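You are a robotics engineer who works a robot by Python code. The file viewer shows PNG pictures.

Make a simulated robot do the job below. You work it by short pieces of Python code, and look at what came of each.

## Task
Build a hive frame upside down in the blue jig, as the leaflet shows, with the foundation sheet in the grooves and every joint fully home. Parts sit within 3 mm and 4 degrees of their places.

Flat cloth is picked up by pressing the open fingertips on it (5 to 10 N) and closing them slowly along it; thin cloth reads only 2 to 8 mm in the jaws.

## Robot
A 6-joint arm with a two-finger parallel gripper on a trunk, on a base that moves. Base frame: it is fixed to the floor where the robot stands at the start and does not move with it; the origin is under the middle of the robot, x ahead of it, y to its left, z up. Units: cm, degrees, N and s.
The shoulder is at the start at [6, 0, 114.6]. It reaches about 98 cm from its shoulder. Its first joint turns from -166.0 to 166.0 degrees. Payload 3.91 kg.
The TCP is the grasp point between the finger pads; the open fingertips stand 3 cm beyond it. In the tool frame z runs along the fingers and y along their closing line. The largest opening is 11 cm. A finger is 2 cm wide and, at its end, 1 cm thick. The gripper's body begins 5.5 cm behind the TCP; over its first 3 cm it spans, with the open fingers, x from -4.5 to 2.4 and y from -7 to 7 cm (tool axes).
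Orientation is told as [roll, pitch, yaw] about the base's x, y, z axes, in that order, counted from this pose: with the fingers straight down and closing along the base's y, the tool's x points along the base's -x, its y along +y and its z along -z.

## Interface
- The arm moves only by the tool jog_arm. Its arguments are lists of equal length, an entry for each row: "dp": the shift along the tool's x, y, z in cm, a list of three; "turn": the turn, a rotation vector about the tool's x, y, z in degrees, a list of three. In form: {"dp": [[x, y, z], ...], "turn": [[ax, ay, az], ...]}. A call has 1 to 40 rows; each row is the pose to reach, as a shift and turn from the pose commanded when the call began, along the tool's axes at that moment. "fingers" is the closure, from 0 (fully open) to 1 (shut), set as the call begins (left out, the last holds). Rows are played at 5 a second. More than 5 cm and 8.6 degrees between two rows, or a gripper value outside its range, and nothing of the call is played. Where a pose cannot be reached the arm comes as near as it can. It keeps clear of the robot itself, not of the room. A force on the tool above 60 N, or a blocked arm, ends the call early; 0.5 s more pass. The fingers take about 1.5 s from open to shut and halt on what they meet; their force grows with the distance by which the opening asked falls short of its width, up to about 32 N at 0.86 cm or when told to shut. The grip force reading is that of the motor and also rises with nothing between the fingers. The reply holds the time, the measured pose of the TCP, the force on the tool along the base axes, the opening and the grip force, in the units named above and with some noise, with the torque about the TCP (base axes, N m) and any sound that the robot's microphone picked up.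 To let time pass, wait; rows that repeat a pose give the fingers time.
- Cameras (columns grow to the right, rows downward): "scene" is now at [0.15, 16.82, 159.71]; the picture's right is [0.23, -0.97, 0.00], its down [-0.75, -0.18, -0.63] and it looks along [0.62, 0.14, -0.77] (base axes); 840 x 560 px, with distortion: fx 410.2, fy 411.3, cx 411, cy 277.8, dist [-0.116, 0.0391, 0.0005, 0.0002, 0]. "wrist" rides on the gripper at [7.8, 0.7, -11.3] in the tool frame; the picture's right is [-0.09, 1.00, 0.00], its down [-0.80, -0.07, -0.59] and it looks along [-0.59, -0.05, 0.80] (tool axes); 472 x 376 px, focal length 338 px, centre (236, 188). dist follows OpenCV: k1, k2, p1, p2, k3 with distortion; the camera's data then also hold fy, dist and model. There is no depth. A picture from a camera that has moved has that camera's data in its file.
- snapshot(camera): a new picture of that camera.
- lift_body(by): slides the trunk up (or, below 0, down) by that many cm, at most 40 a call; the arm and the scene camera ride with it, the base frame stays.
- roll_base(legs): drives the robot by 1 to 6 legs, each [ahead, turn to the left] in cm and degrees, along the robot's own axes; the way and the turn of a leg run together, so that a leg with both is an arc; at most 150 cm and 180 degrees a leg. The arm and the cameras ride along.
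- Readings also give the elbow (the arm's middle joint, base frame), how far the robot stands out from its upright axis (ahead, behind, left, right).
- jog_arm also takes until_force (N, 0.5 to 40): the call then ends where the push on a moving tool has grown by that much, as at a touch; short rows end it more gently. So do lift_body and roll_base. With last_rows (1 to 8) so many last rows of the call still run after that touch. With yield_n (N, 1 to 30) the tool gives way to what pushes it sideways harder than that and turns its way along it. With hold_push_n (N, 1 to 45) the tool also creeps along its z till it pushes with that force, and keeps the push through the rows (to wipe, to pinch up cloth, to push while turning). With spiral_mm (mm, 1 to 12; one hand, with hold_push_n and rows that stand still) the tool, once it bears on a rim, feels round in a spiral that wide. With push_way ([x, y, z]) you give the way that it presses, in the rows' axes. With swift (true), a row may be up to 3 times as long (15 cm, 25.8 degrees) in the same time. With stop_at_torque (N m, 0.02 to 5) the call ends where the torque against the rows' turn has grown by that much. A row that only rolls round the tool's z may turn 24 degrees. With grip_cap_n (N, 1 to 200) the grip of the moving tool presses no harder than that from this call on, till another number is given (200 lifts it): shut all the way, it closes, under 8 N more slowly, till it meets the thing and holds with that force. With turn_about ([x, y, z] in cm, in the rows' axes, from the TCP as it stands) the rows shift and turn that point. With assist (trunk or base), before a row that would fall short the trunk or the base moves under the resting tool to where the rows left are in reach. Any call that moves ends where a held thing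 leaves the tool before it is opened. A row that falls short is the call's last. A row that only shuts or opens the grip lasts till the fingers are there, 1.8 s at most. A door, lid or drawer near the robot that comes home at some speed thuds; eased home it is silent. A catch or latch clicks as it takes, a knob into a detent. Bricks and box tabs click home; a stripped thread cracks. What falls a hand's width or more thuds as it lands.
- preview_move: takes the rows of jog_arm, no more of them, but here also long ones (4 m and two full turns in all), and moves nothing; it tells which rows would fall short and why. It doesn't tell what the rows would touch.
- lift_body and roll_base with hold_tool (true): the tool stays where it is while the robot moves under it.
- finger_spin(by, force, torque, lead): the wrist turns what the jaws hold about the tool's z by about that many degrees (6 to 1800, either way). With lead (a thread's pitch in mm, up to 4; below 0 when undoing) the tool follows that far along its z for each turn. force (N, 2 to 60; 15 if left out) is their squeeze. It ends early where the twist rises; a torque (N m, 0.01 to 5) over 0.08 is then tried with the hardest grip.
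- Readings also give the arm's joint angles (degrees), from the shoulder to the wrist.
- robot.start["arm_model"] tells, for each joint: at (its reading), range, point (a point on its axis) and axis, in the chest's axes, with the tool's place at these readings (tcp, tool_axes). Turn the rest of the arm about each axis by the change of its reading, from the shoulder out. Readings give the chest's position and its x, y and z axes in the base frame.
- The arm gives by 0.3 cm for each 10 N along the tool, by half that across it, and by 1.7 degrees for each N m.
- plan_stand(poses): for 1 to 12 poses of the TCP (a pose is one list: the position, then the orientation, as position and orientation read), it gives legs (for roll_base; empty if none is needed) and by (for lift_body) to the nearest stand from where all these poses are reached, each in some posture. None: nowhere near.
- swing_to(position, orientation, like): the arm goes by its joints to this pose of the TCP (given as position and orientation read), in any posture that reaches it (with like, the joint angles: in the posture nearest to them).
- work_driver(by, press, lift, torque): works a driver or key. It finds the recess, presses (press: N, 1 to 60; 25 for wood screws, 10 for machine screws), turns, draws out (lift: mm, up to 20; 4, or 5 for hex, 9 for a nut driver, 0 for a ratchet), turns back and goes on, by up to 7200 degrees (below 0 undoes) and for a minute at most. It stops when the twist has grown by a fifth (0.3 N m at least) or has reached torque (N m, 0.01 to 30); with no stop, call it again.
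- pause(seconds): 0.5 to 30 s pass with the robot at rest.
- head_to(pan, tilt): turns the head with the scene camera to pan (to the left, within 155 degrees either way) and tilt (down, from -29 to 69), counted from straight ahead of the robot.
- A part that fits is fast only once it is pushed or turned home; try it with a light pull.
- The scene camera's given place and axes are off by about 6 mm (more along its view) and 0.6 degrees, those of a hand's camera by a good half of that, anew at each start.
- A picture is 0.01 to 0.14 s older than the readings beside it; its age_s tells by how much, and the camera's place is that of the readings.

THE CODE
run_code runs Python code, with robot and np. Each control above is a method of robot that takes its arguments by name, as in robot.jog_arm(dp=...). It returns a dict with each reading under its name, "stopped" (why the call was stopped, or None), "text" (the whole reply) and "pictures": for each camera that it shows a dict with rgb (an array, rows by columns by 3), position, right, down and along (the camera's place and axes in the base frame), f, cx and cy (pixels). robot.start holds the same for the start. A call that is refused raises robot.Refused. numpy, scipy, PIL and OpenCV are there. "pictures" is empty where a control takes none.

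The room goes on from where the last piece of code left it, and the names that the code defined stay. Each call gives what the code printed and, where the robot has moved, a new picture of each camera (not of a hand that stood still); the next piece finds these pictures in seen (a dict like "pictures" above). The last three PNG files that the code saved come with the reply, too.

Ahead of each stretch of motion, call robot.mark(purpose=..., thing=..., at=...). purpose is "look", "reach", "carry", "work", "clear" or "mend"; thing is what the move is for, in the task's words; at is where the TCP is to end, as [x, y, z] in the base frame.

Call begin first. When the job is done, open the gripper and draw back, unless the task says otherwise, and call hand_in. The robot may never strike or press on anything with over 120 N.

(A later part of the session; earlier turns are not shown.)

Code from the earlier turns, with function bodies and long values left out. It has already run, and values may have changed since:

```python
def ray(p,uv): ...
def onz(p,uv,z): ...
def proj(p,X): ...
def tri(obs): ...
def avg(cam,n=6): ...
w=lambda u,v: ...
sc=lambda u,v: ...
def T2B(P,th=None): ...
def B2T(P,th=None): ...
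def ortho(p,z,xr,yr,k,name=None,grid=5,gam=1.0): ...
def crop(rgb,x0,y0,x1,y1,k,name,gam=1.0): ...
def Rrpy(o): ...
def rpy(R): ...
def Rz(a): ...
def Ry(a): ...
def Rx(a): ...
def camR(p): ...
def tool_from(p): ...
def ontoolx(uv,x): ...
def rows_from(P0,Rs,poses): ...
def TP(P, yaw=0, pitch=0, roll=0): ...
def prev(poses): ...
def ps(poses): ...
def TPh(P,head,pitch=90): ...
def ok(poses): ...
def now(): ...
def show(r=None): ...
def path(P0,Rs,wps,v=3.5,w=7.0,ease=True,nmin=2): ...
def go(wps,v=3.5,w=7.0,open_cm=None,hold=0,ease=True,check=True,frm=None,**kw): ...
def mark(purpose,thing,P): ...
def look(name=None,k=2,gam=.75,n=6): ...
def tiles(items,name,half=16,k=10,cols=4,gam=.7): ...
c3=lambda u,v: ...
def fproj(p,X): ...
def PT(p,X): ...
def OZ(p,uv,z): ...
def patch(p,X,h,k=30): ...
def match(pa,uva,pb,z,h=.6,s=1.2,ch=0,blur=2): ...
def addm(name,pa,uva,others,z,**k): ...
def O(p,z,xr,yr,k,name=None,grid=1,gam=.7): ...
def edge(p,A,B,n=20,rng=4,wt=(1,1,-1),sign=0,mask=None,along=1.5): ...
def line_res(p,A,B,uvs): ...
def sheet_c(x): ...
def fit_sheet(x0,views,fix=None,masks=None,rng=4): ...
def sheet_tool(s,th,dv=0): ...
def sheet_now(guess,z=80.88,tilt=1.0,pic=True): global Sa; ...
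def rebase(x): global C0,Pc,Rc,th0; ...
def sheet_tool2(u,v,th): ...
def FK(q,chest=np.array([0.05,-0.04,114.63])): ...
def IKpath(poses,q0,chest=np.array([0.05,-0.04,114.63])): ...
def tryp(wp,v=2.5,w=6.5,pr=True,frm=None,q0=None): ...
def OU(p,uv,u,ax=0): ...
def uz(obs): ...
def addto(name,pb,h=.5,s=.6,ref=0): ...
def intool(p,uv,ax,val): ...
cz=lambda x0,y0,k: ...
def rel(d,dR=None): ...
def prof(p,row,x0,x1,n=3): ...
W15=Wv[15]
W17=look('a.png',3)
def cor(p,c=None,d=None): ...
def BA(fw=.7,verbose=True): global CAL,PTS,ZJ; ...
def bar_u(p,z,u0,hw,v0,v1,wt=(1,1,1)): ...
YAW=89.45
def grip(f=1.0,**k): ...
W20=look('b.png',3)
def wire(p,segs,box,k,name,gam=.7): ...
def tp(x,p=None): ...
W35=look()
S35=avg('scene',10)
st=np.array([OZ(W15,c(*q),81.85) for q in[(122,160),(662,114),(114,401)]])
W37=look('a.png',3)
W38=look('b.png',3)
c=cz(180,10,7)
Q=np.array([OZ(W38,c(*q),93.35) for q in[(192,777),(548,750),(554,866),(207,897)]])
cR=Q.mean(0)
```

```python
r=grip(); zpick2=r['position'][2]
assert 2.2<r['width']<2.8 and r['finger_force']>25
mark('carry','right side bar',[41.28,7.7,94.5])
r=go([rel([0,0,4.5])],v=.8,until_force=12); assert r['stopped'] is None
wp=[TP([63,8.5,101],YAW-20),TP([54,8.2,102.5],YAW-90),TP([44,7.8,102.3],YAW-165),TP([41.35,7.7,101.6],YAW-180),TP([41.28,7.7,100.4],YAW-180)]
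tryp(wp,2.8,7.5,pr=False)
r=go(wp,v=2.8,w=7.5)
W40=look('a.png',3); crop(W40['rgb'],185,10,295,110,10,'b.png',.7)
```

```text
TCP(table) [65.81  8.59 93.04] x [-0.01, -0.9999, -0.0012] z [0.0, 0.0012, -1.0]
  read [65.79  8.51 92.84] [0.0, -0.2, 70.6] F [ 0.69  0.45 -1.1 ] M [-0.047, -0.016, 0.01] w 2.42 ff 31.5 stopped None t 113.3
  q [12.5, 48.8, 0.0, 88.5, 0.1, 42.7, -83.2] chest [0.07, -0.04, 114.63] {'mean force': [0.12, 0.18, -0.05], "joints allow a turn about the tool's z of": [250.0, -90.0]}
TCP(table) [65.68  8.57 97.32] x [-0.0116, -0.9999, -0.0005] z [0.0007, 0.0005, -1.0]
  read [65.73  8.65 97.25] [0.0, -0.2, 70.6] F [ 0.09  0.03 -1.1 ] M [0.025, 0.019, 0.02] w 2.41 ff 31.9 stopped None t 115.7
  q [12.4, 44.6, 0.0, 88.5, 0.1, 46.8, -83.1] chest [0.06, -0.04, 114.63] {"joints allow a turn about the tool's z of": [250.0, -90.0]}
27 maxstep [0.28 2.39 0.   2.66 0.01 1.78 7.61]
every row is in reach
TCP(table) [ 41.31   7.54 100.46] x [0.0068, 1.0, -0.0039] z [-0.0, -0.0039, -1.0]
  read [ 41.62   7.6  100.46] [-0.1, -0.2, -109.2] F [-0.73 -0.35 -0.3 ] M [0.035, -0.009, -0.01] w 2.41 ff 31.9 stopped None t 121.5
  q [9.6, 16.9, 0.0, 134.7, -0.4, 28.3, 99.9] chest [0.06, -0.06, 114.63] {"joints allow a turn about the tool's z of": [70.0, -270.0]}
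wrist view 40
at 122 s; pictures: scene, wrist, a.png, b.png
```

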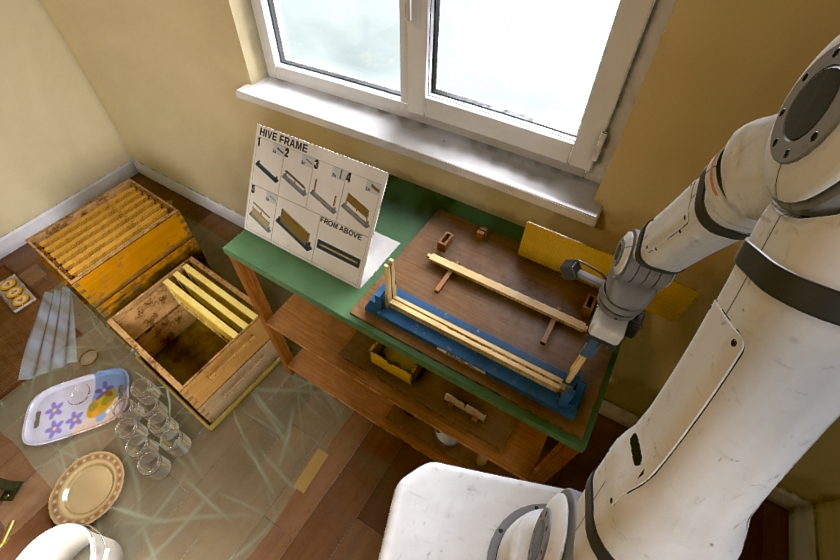

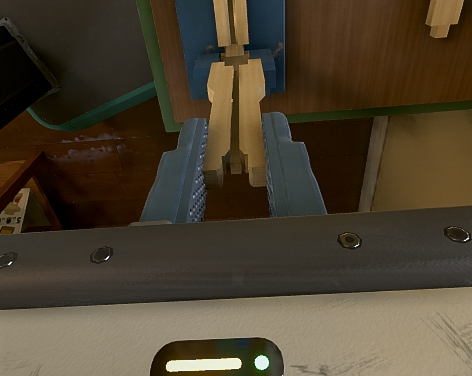

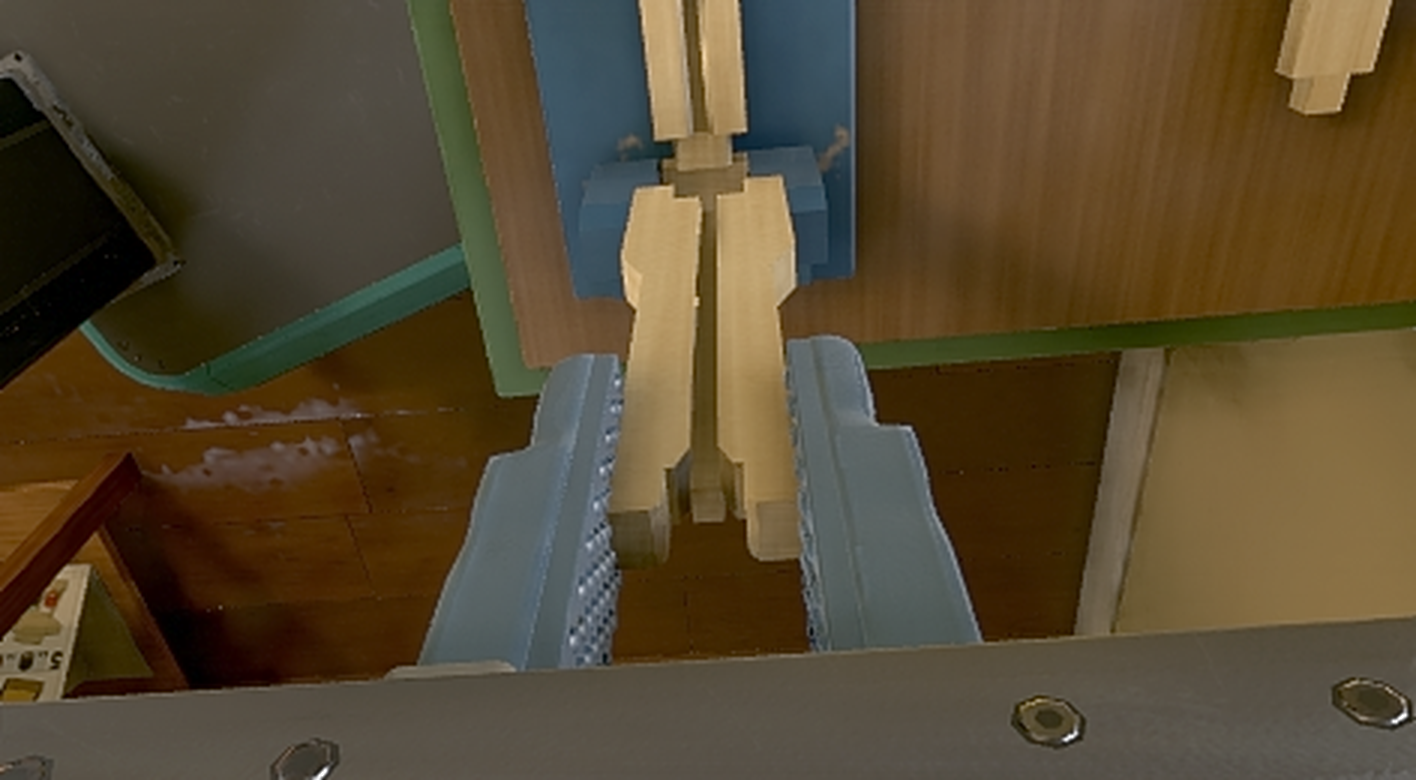

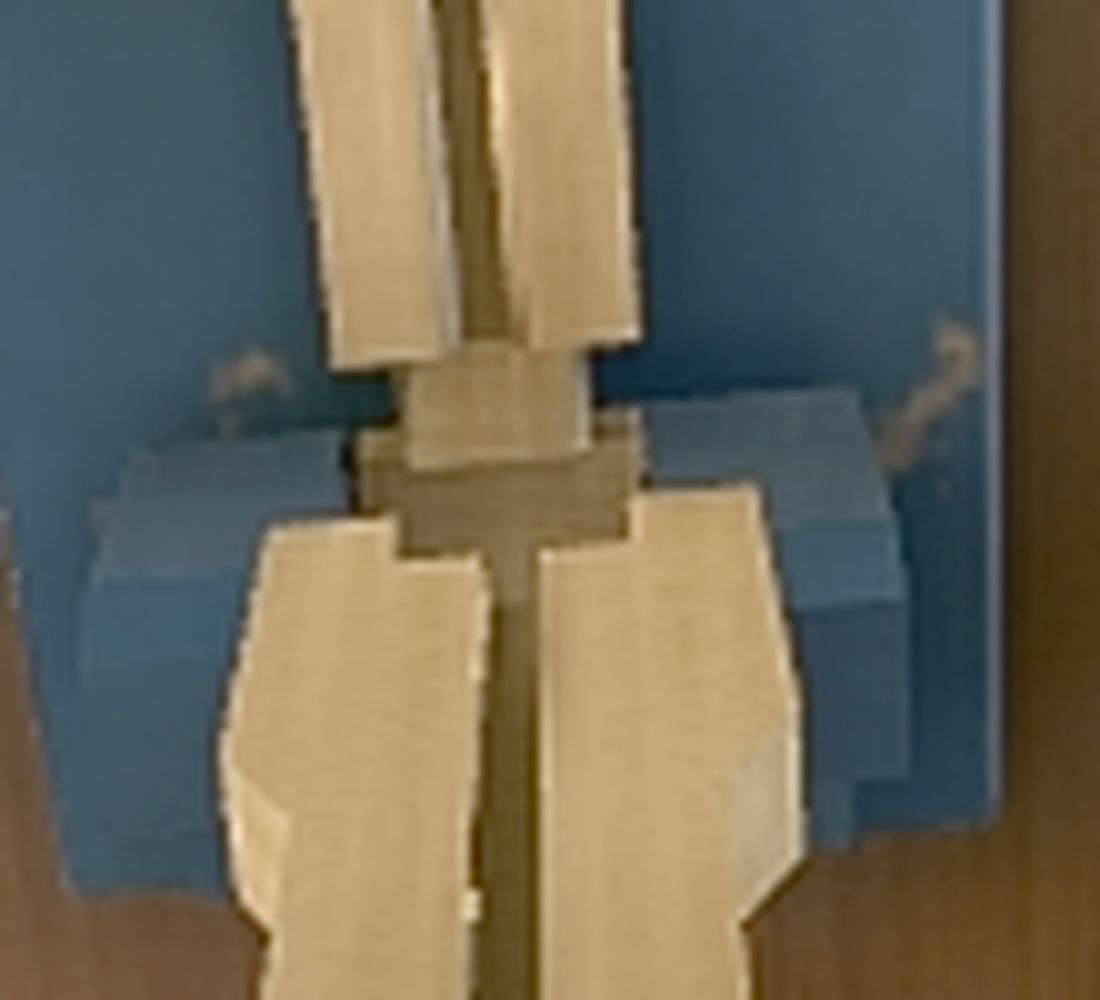

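```python
c=cz(185,10,10)
sh=np.array([OZ(W40,c(333,370),82.33),OZ(W40,c(641,340),82.33)]); nk=np.array([OZ(W40,c(412,472),81.8),OZ(W40,c(585,455),81.8)])
print(sh,nk)
Q=np.array([intool(W40,c(*q),2,14.1) for q in[(268,527),(393,518),(632,495),(757,483)]]); print(Q,Q.mean(0))
fk=tp(Q.mean(0),W40); print('fork',fk,'top',tp([.3,0,-.4],W40))
du=(sh[:,0].mean()+nk[:,0].mean())/2-fk[0]; dv=sh[:,1].mean()-.07-fk[1]; print(du,dv)
r=go([rel([du,dv,-1]),rel([du,dv,-3.6])],v=.5,until_force=6)
W41=look(); crop(W41['rgb'],195,30,280,95,13,'b.png',.8)
```

```text
[[39.88  7.88 82.33]
 [42.41  7.88 82.33]] [[40.41  6.87 81.8 ]
 [41.88  6.87 81.8 ]]
[[ 0.3  -1.74 14.1 ]
 [ 0.29 -0.83 14.1 ]
 [ 0.31  0.91 14.1 ]
 [ 0.31  1.81 14.1 ]] [ 0.3   0.04 14.1 ]
fork [41.35  7.79 86.36] top [ 41.31   7.84 100.86]
-0.20355673810996677 0.0187619105982737
TCP(table) [41.01  7.92 97.06] x [0.0052, 1.0, -0.0038] z [0.0008, -0.0038, -1.0]
  read [40.99  7.77 96.98] [0.1, -0.2, -109.1] F [1.04 0.35 0.5 ] M [-0.009, -0.003, -0.02] w 2.41 ff 31.8 stopped None t 123.8
  q [9.2, 21.8, 0.0, 136.0, -0.5, 22.2, 100.3] chest [0.04, -0.04, 114.63] {"joints allow a turn about the tool's z of": [70.0, -270.0]}
wrist view 41
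at 124 s; pictures: scene, wrist, b.png
```

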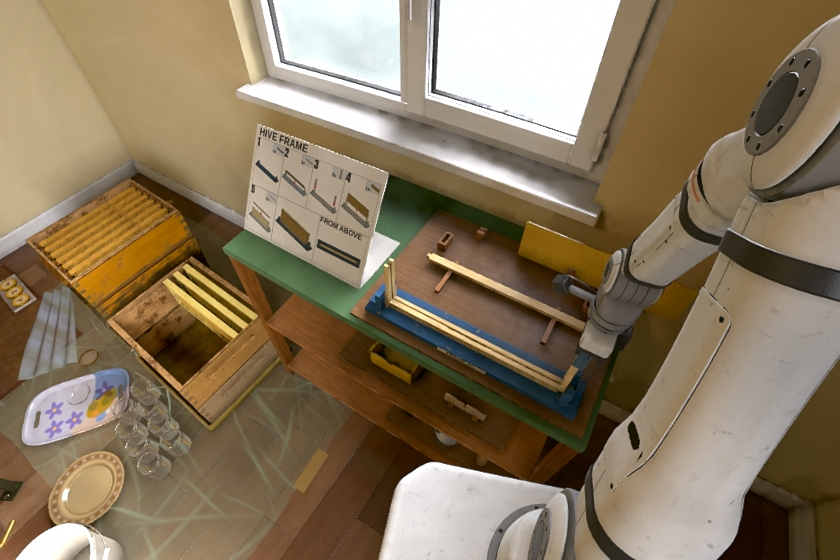

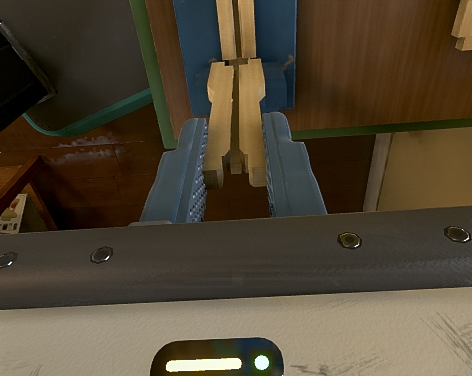

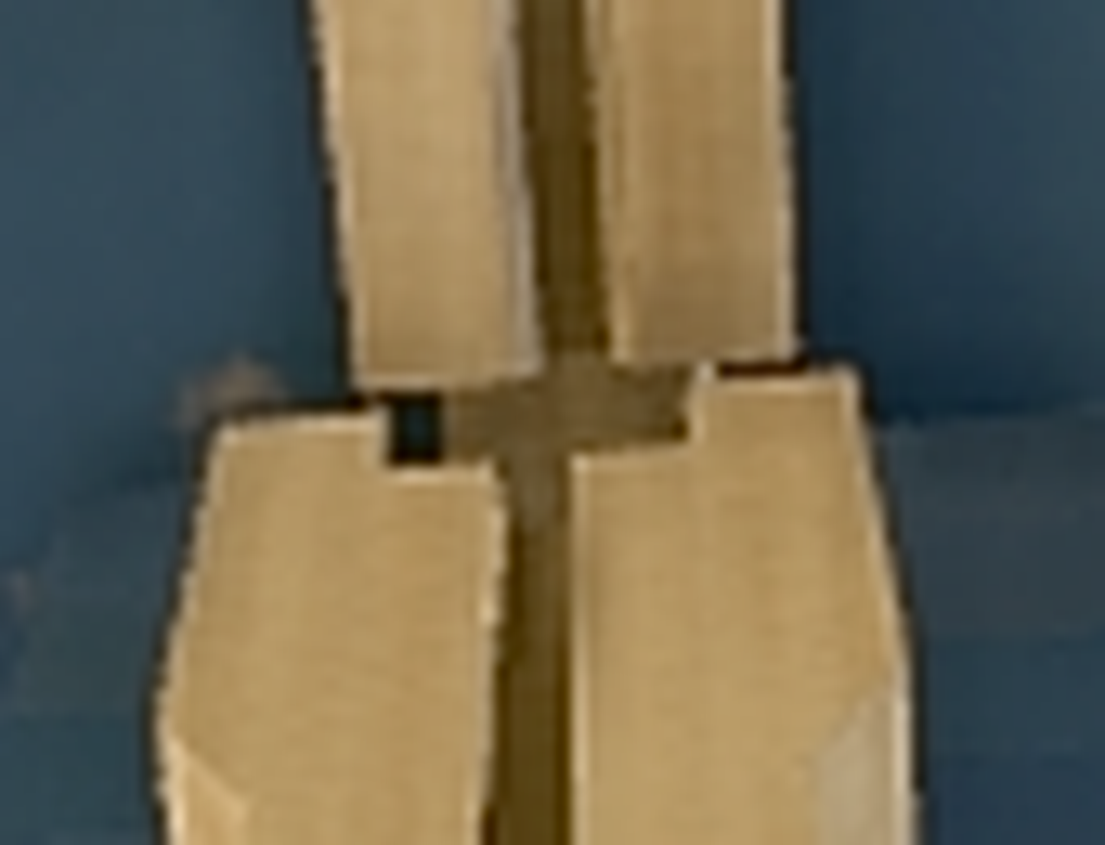

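```python
mark('work','right side bar',[41.2,7.7,94.4])
r=go([rel([.17,-.12,-.25]),rel([.17,-.12,-2.3])],v=.15,ease=False,until_force=7)
W42=look(); crop(W42['rgb'],195,30,280,95,13,'b.png',.8)
```

```text
TCP(table) [41.3   7.75 94.7 ] x [0.0061, 1.0, -0.0036] z [-0.0025, -0.0036, -1.0]
  read [41.23  7.7  94.67] [0.0, -0.2, -109.1] F [-1.1  -0.48  0.2 ] M [-0.08, 0.11, 0.03] w 2.41 ff 32.2 stopped None t 127.3
  q [9.4, 25.6, 0.0, 135.7, -0.6, 18.9, 100.3] chest [0.05, -0.04, 114.63] {"joints allow a turn about the tool's z of": [70.0, -270.0]}
wrist view 42
at 127 s; pictures: scene, wrist, b.png
```

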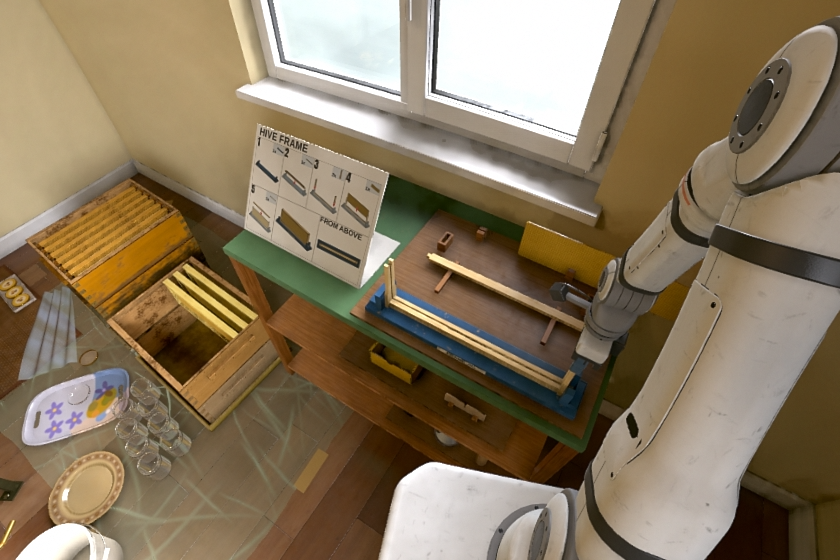

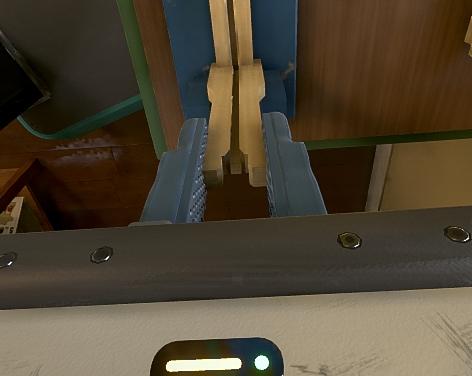

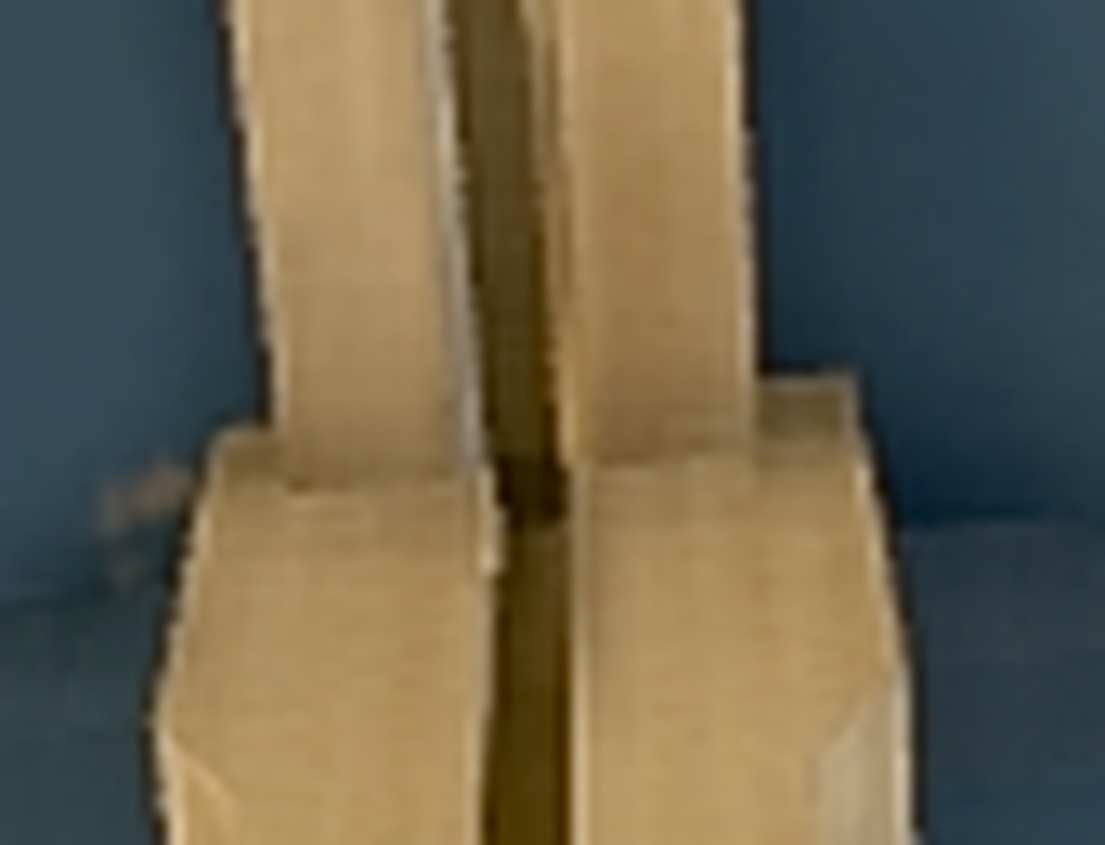

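```python
r=go([rel([-.07,0,-.8])],v=.14,ease=False,hold=2)
W43=look(); crop(W43['rgb'],195,30,280,95,13,'b.png',.8)
S43=avg('scene',10); crop(S43['rgb'],535,345,605,425,12,'c.png',.7)
```

```text
TCP(table) [41.25  7.6  94.5 ] x [0.0062, 1.0, -0.0021] z [0.0028, -0.0021, -1.0]
  read [41.26  7.78 94.53] [0.2, 0.0, -109.0] F [-0.67  0.72 17.4 ] M [0.044, 0.089, 0.03] w 2.41 ff 31.7 stopped None t 129.0
  q [9.5, 25.9, 0.0, 135.8, -0.4, 18.1, 99.9] chest [-0.13, -0.02, 114.53] {'mean force': [-0.31, 0.8, 17.79], "joints allow a turn about the tool's z of": [70.0, -270.0]}
wrist view 43
at 129 s; pictures: scene, wrist, b.png, c.png
```

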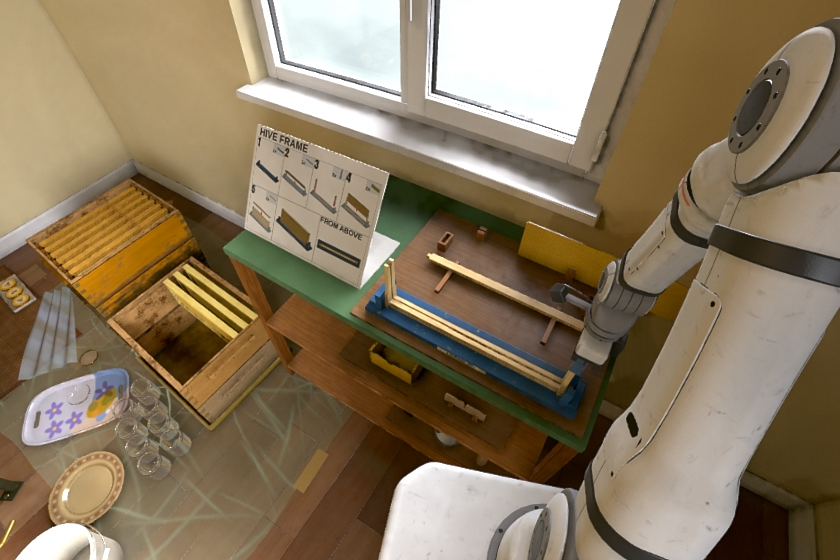

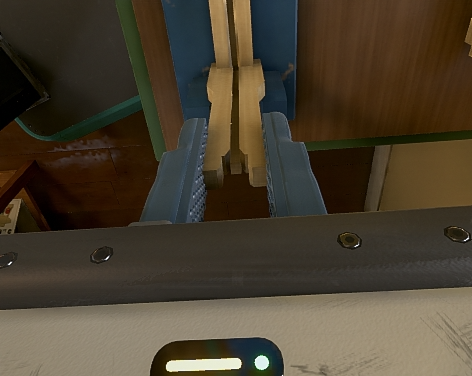

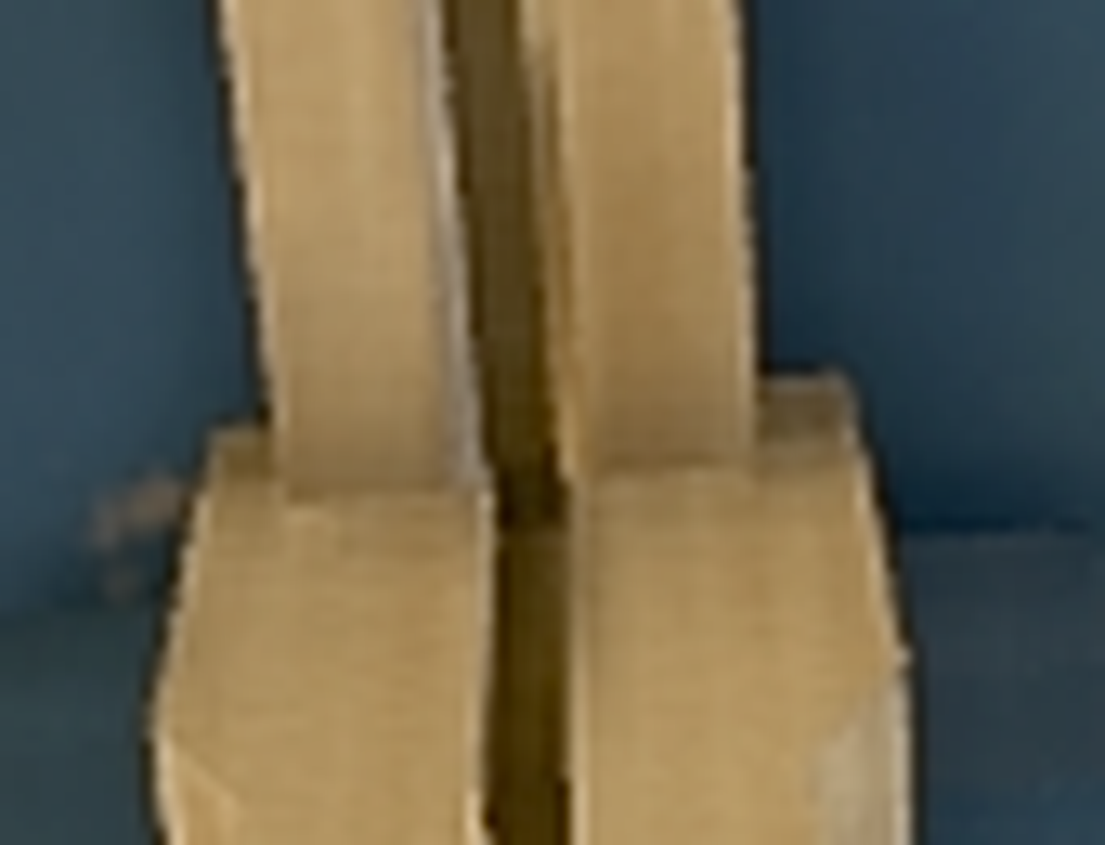

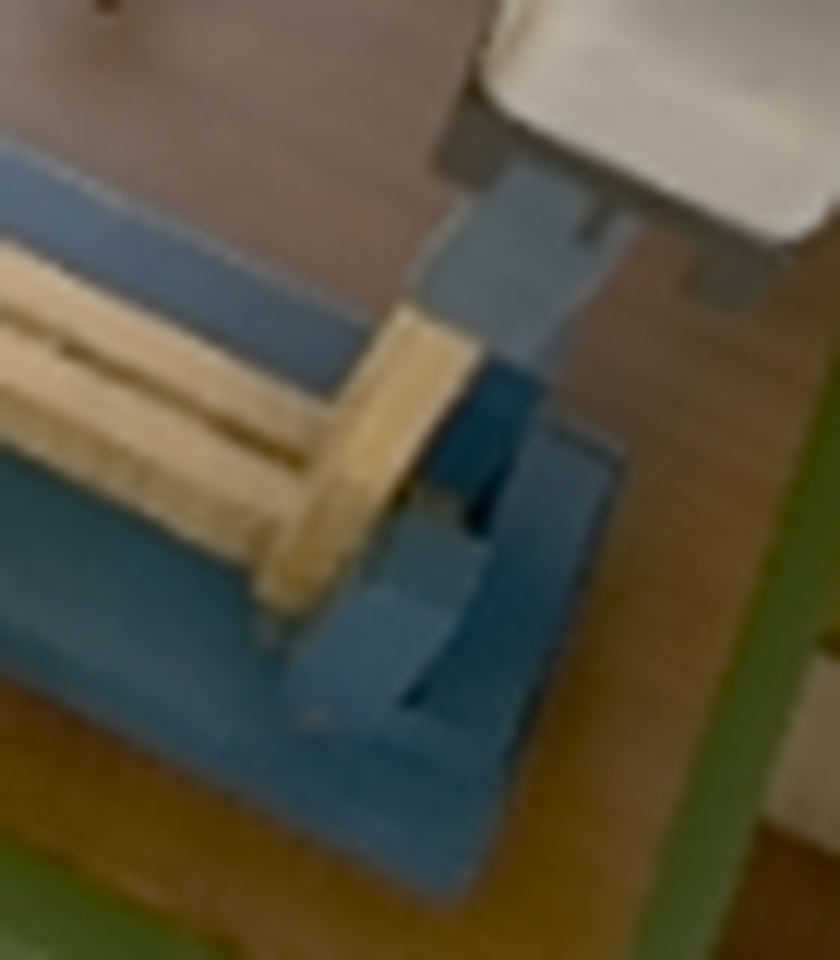

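```python
YN=YAW-180
mark('clear','right side bar',[41.25,7.7,99.5])
r=go([rel([0,0,.42])],v=.21,ease=False)
r=grip(1-5/11); W44=look()
r=go([TP([41.25,7.7,99.4],YN)],v=2.5); W45=look('a.png',3)
mark('reach','foundation sheet',[73.85,9.37,90.9])
r=go([TP([45,7.9,100.8],YN),TP([70,9.2,99.5],YN),TP([73.7,9.37,97],YN),TP([73.9,9.37,95.2],YN)],v=3.5,open_cm=3); W46=look('b.png',3)
S46=avg('scene',10); crop(S46['rgb'],350,200,710,450,3,'c.png',.8)
```

```text
TCP(table) [41.27  7.61 94.51] x [0.0061, 1.0, -0.0028] z [0.0012, -0.0028, -1.0]
  read [41.28  7.79 94.54] [0.1, 0.0, -109.0] F [0.66 1.49 8.6 ] M [0.12, -0.044, -0.04] w 2.41 ff 31.5 stopped None t 129.8
  q [9.5, 25.8, 0.0, 135.9, -0.4, 18.3, 100.0] chest [0.0, -0.08, 114.55] {"joints allow a turn about the tool's z of": [70.0, -270.0]}
TCP(table) [41.33  7.71 94.58] x [0.0068, 1.0, -0.0027] z [0.0007, -0.0028, -1.0]
  read [41.29  7.79 94.54] [0.1, 0.0, -109.0] F [ 0.22 -0.35 -0.3 ] M [-0.006, -0.013, 0.04] w 5.0 ff 0.0 stopped None t 131.0
  q [9.5, 25.8, 0.0, 135.9, -0.5, 18.3, 100.1] chest [0.02, -0.09, 114.56] {'mean force': [-0.12, 0.03, 0.51], "joints allow a turn about the tool's z of": [70.0, -270.0]}
wrist view 44
TCP(table) [41.14  7.51 99.06] x [0.0067, 1.0, -0.0027] z [0.0031, -0.0027, -1.0]
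  read [40.98  7.58 99.01] [0.1, 0.0, -109.0] F [ 0.25 -0.13  0.1 ] M [0.013, -0.006, 0.03] w 5.0 ff 0.1 stopped None t 132.1
  q [9.6, 18.6, 0.0, 135.6, -0.4, 25.7, 99.9] chest [0.02, -0.09, 114.56] {"joints allow a turn about the tool's z of": [70.0, -270.0]}
wrist view 45
TCP(table) [73.97  9.29 95.  ] x [0.0146, 0.9999, 0.0044] z [-0.004, 0.0045, -1.0]
  read [74.05  9.35 94.97] [-0.2, 0.2, -109.6] F [-0.03 -0.54  0.4 ] M [-0.028, -0.01, -0.01] w 3.03 ff 0.1 stopped None t 135.3
  q [12.7, 57.7, 0.0, 65.8, 0.3, 56.6, 96.7] chest [0.04, -0.1, 114.56] {"joints allow a turn about the tool's z of": [70.0, -270.0]}
wrist view 46
at 135 s; pictures: scene, wrist, a.png, b.png, c.png
```

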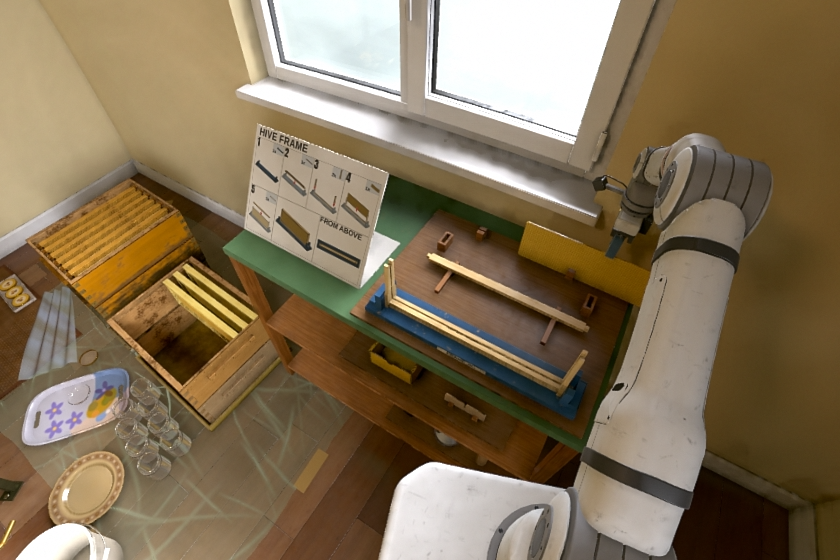

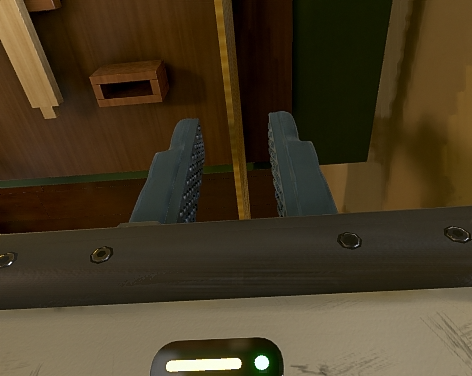

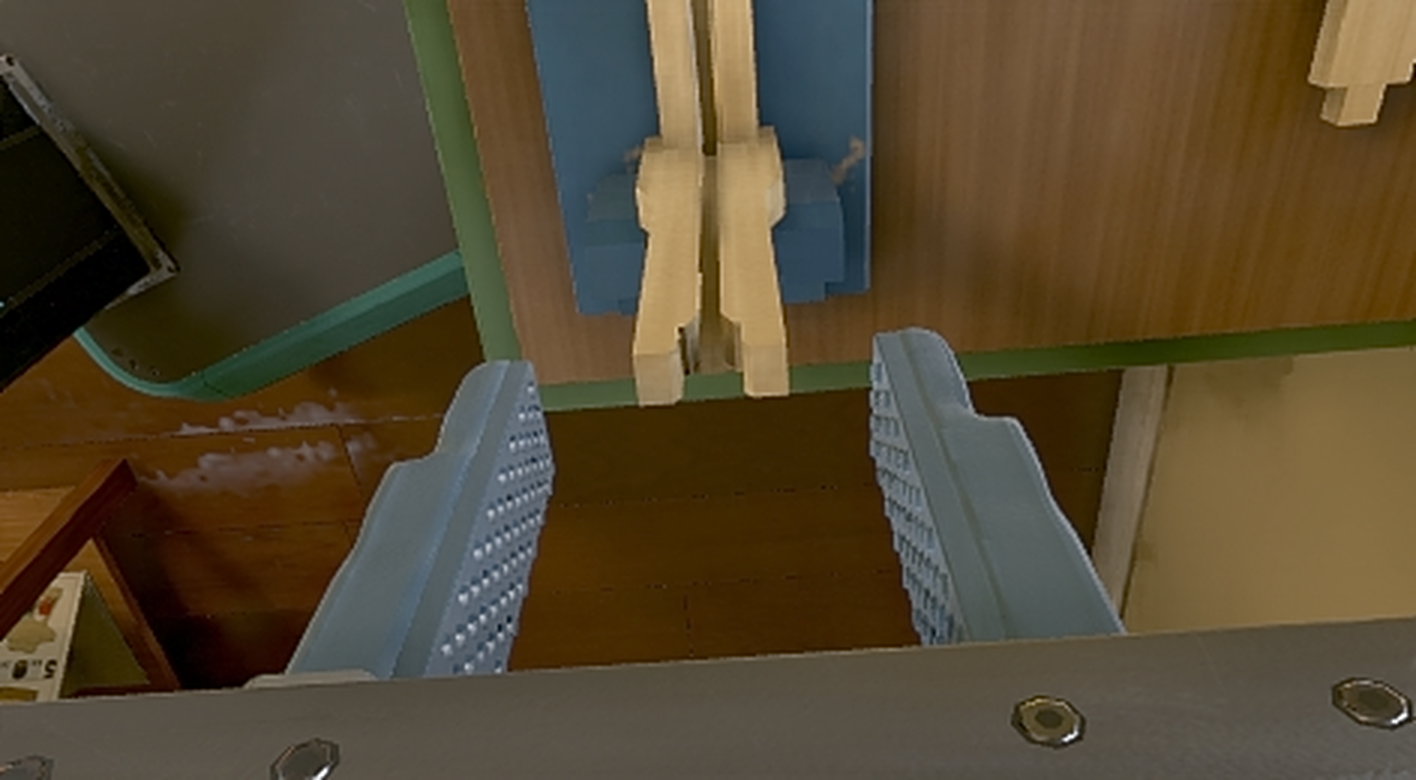

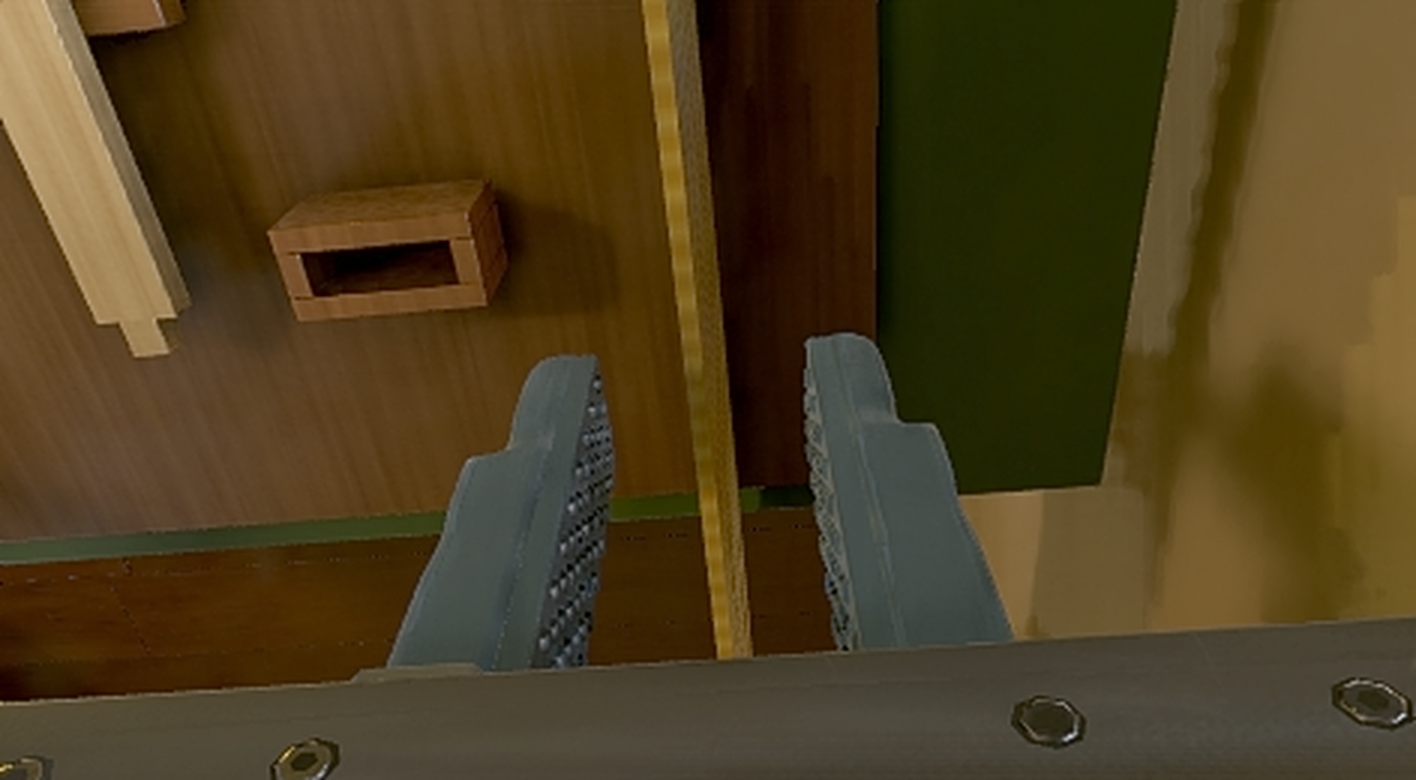

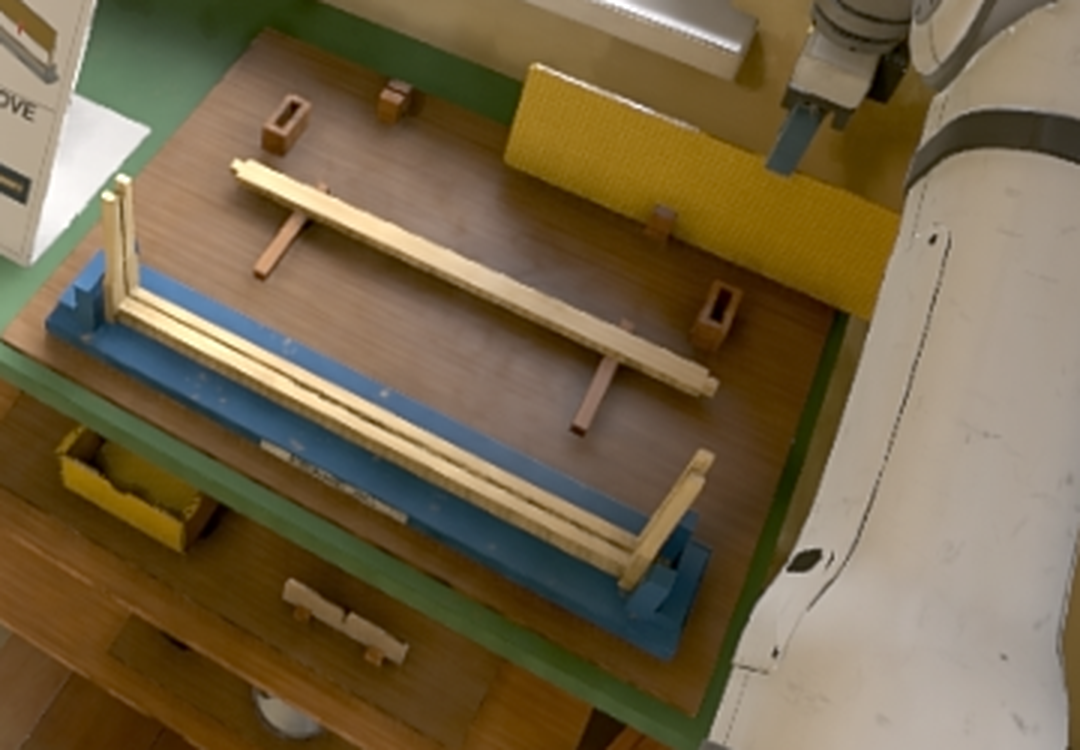

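```python
QL=np.array([OZ(W37,c3(*q),94.93) for q in[(640,333),(791,323),(794,376),(645,388)]]); QR=np.array([OZ(W45,c3(*q),94.93) for q in[(633,354),(786,343),(790,395),(638,405)]])
print(QL,QL.mean(0),QR,QR.mean(0))
print('feet',OZ(W37,c3(668,142),82.33),OZ(W37,c3(761,134),82.33),OZ(W45,c3(665,149),82.33),OZ(W45,c3(758,140),82.33))
print('sheet top',OZ(W46,c3(654,10),90.85),OZ(W46,c3(724,650),90.85),'far bottom',OZ(W46,c3(696,10),78.87),OZ(W46,c3(752,650),78.87))
print('sheet left end',OZ(W17,c3(575,524),90.35),OZ(W20,c3(432,201),90.35), OU(S46,cz(350,200,3)(516,112),73.9))
r=go([TP([73.9,9.37,90.9],YN)],v=.8,until_force=6); assert r['stopped'] is None
W47=look('a.png',3)
```

```text
[[42.73 49.53 94.93]
 [40.25 49.58 94.93]
 [40.24 50.53 94.93]
 [42.78 50.52 94.93]] [41.5  50.04 94.93] [[40.    7.97 94.93]
 [42.46  7.93 94.93]
 [42.49  7.   94.93]
 [39.96  7.05 94.93]] [41.23  7.49 94.93]
feet [42.7  49.51 82.33] [40.23 49.53 82.33] [40.11  7.97 82.33] [42.54  7.97 82.33]
sheet top [73.78 14.62 90.85] [73.7   3.36 90.85] far bottom [73.99 13.07 78.87] [73.83 -7.02 78.87]
sheet left end [74.07 30.36 90.35] [74.04 30.44 90.35] [73.9  30.48 85.07]
TCP(table) [73.9   9.53 90.94] x [0.0045, 1.0, -0.0031] z [0.0017, -0.0031, -1.0]
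  read [73.72  9.49 91.01] [0.1, -0.1, -109.2] F [-0.06 -0.44 -0.5 ] M [-0.029, 0.022, 0.0] w 3.03 ff 0.0 stopped None t 137.6
  q [12.4, 60.7, 0.0, 66.6, -0.2, 52.7, 96.8] chest [0.03, -0.09, 114.56] {"joints allow a turn about the tool's z of": [70.0, -270.0]}
wrist view 47
at 138 s; pictures: scene, wrist, a.png
```

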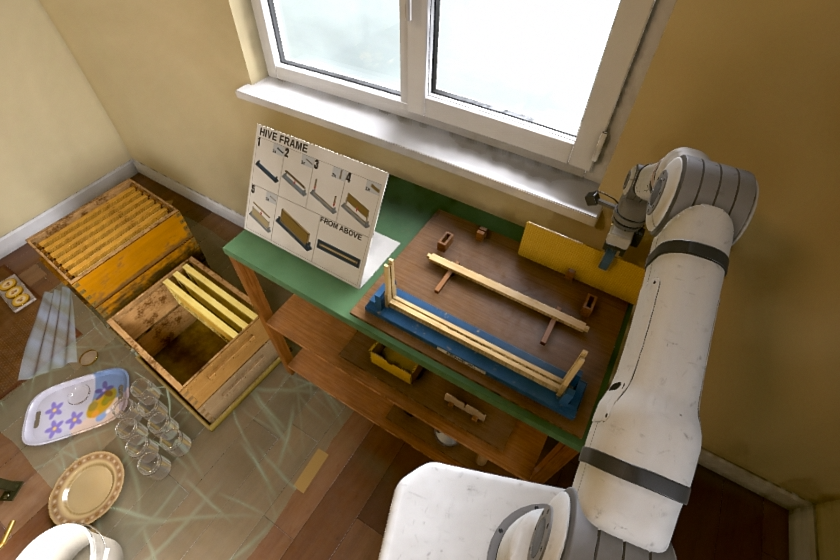

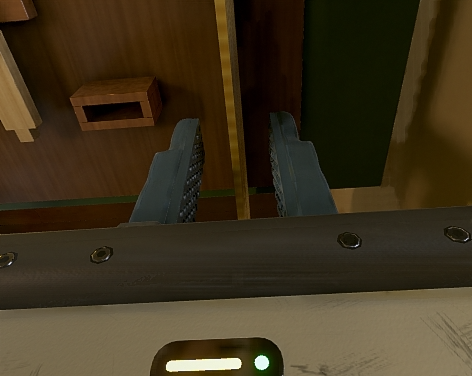

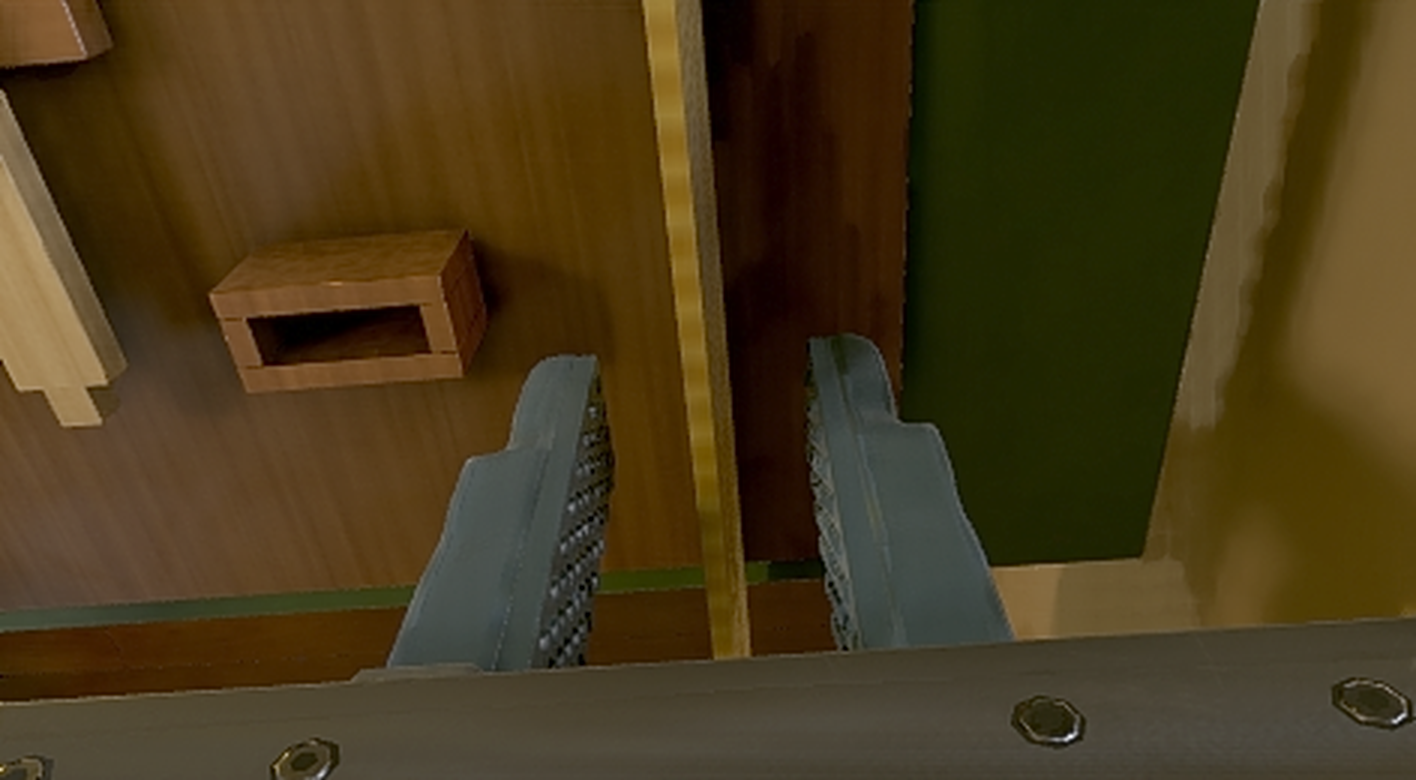

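```python
r=grip(); Pg2,Rg2=now(); assert .15<r['width']<.4 and r['finger_force']>25
mark('carry','foundation sheet',[41.37,28.87,93.9])
r=go([rel([0,0,4.2])],v=.8,until_force=10); assert r['stopped'] is None
YS=-90.38
r=go([TP([71.5,10.8,100.5],YS),TP([56,20,108.5],YS),TP([43,27.9,110],YS),TP([41.37,28.87,109.2],YS),TP([41.37,28.87,107.8],YS)],v=2.5)
W48=look('a.png',3); S48=avg('scene',10); crop(S48['rgb'],365,215,445,320,10,'c.png',.8)
```

```text
TCP(table) [73.68  9.54 90.9 ] x [0.0057, 1.0, -0.0024] z [-0.0005, -0.0024, -1.0]
  read [73.78  9.44 90.89] [0.0, -0.1, -109.2] F [0.28 0.41 0.4 ] M [0.006, -0.019, -0.01] w 0.26 ff 32.0 stopped None t 138.4
  q [12.4, 60.8, 0.0, 66.5, -0.2, 52.7, 96.9] chest [0.04, -0.09, 114.56] {'mean force': [0.08, 0.29, -0.27], "joints allow a turn about the tool's z of": [70.0, -270.0]}
TCP(table) [73.82  9.44 95.12] x [0.0058, 1.0, -0.0021] z [0.0003, -0.0021, -1.0]
  read [73.86  9.56 95.03] [0.0, -0.1, -109.2] F [ 0.85 -0.03 -1.9 ] M [0.019, 0.006, 0.0] w 0.24 ff 32.6 stopped None t 140.7
  q [12.4, 57.2, 0.0, 66.6, -0.2, 56.2, 96.8] chest [0.04, -0.09, 114.56] {"joints allow a turn about the tool's z of": [70.0, -270.0]}
TCP(table) [ 41.3   28.96 107.86] x [0.0059, 1.0, 0.0042] z [-0.0034, 0.0043, -1.0]
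  read [ 41.38  29.03 107.72] [-0.1, 0.3, -109.2] F [-0.72 -0.67 -0.1 ] M [-0.016, 0.047, -0.01] w 0.24 ff 32.3 stopped None t 145.1
  q [-18.3, 17.7, 0.0, 116.8, 0.4, 45.5, 127.1] chest [0.03, -0.09, 114.56] {"joints allow a turn about the tool's z of": [40.0, -300.0]}
wrist view 48
at 145 s; pictures: scene, wrist, a.png, c.png
```

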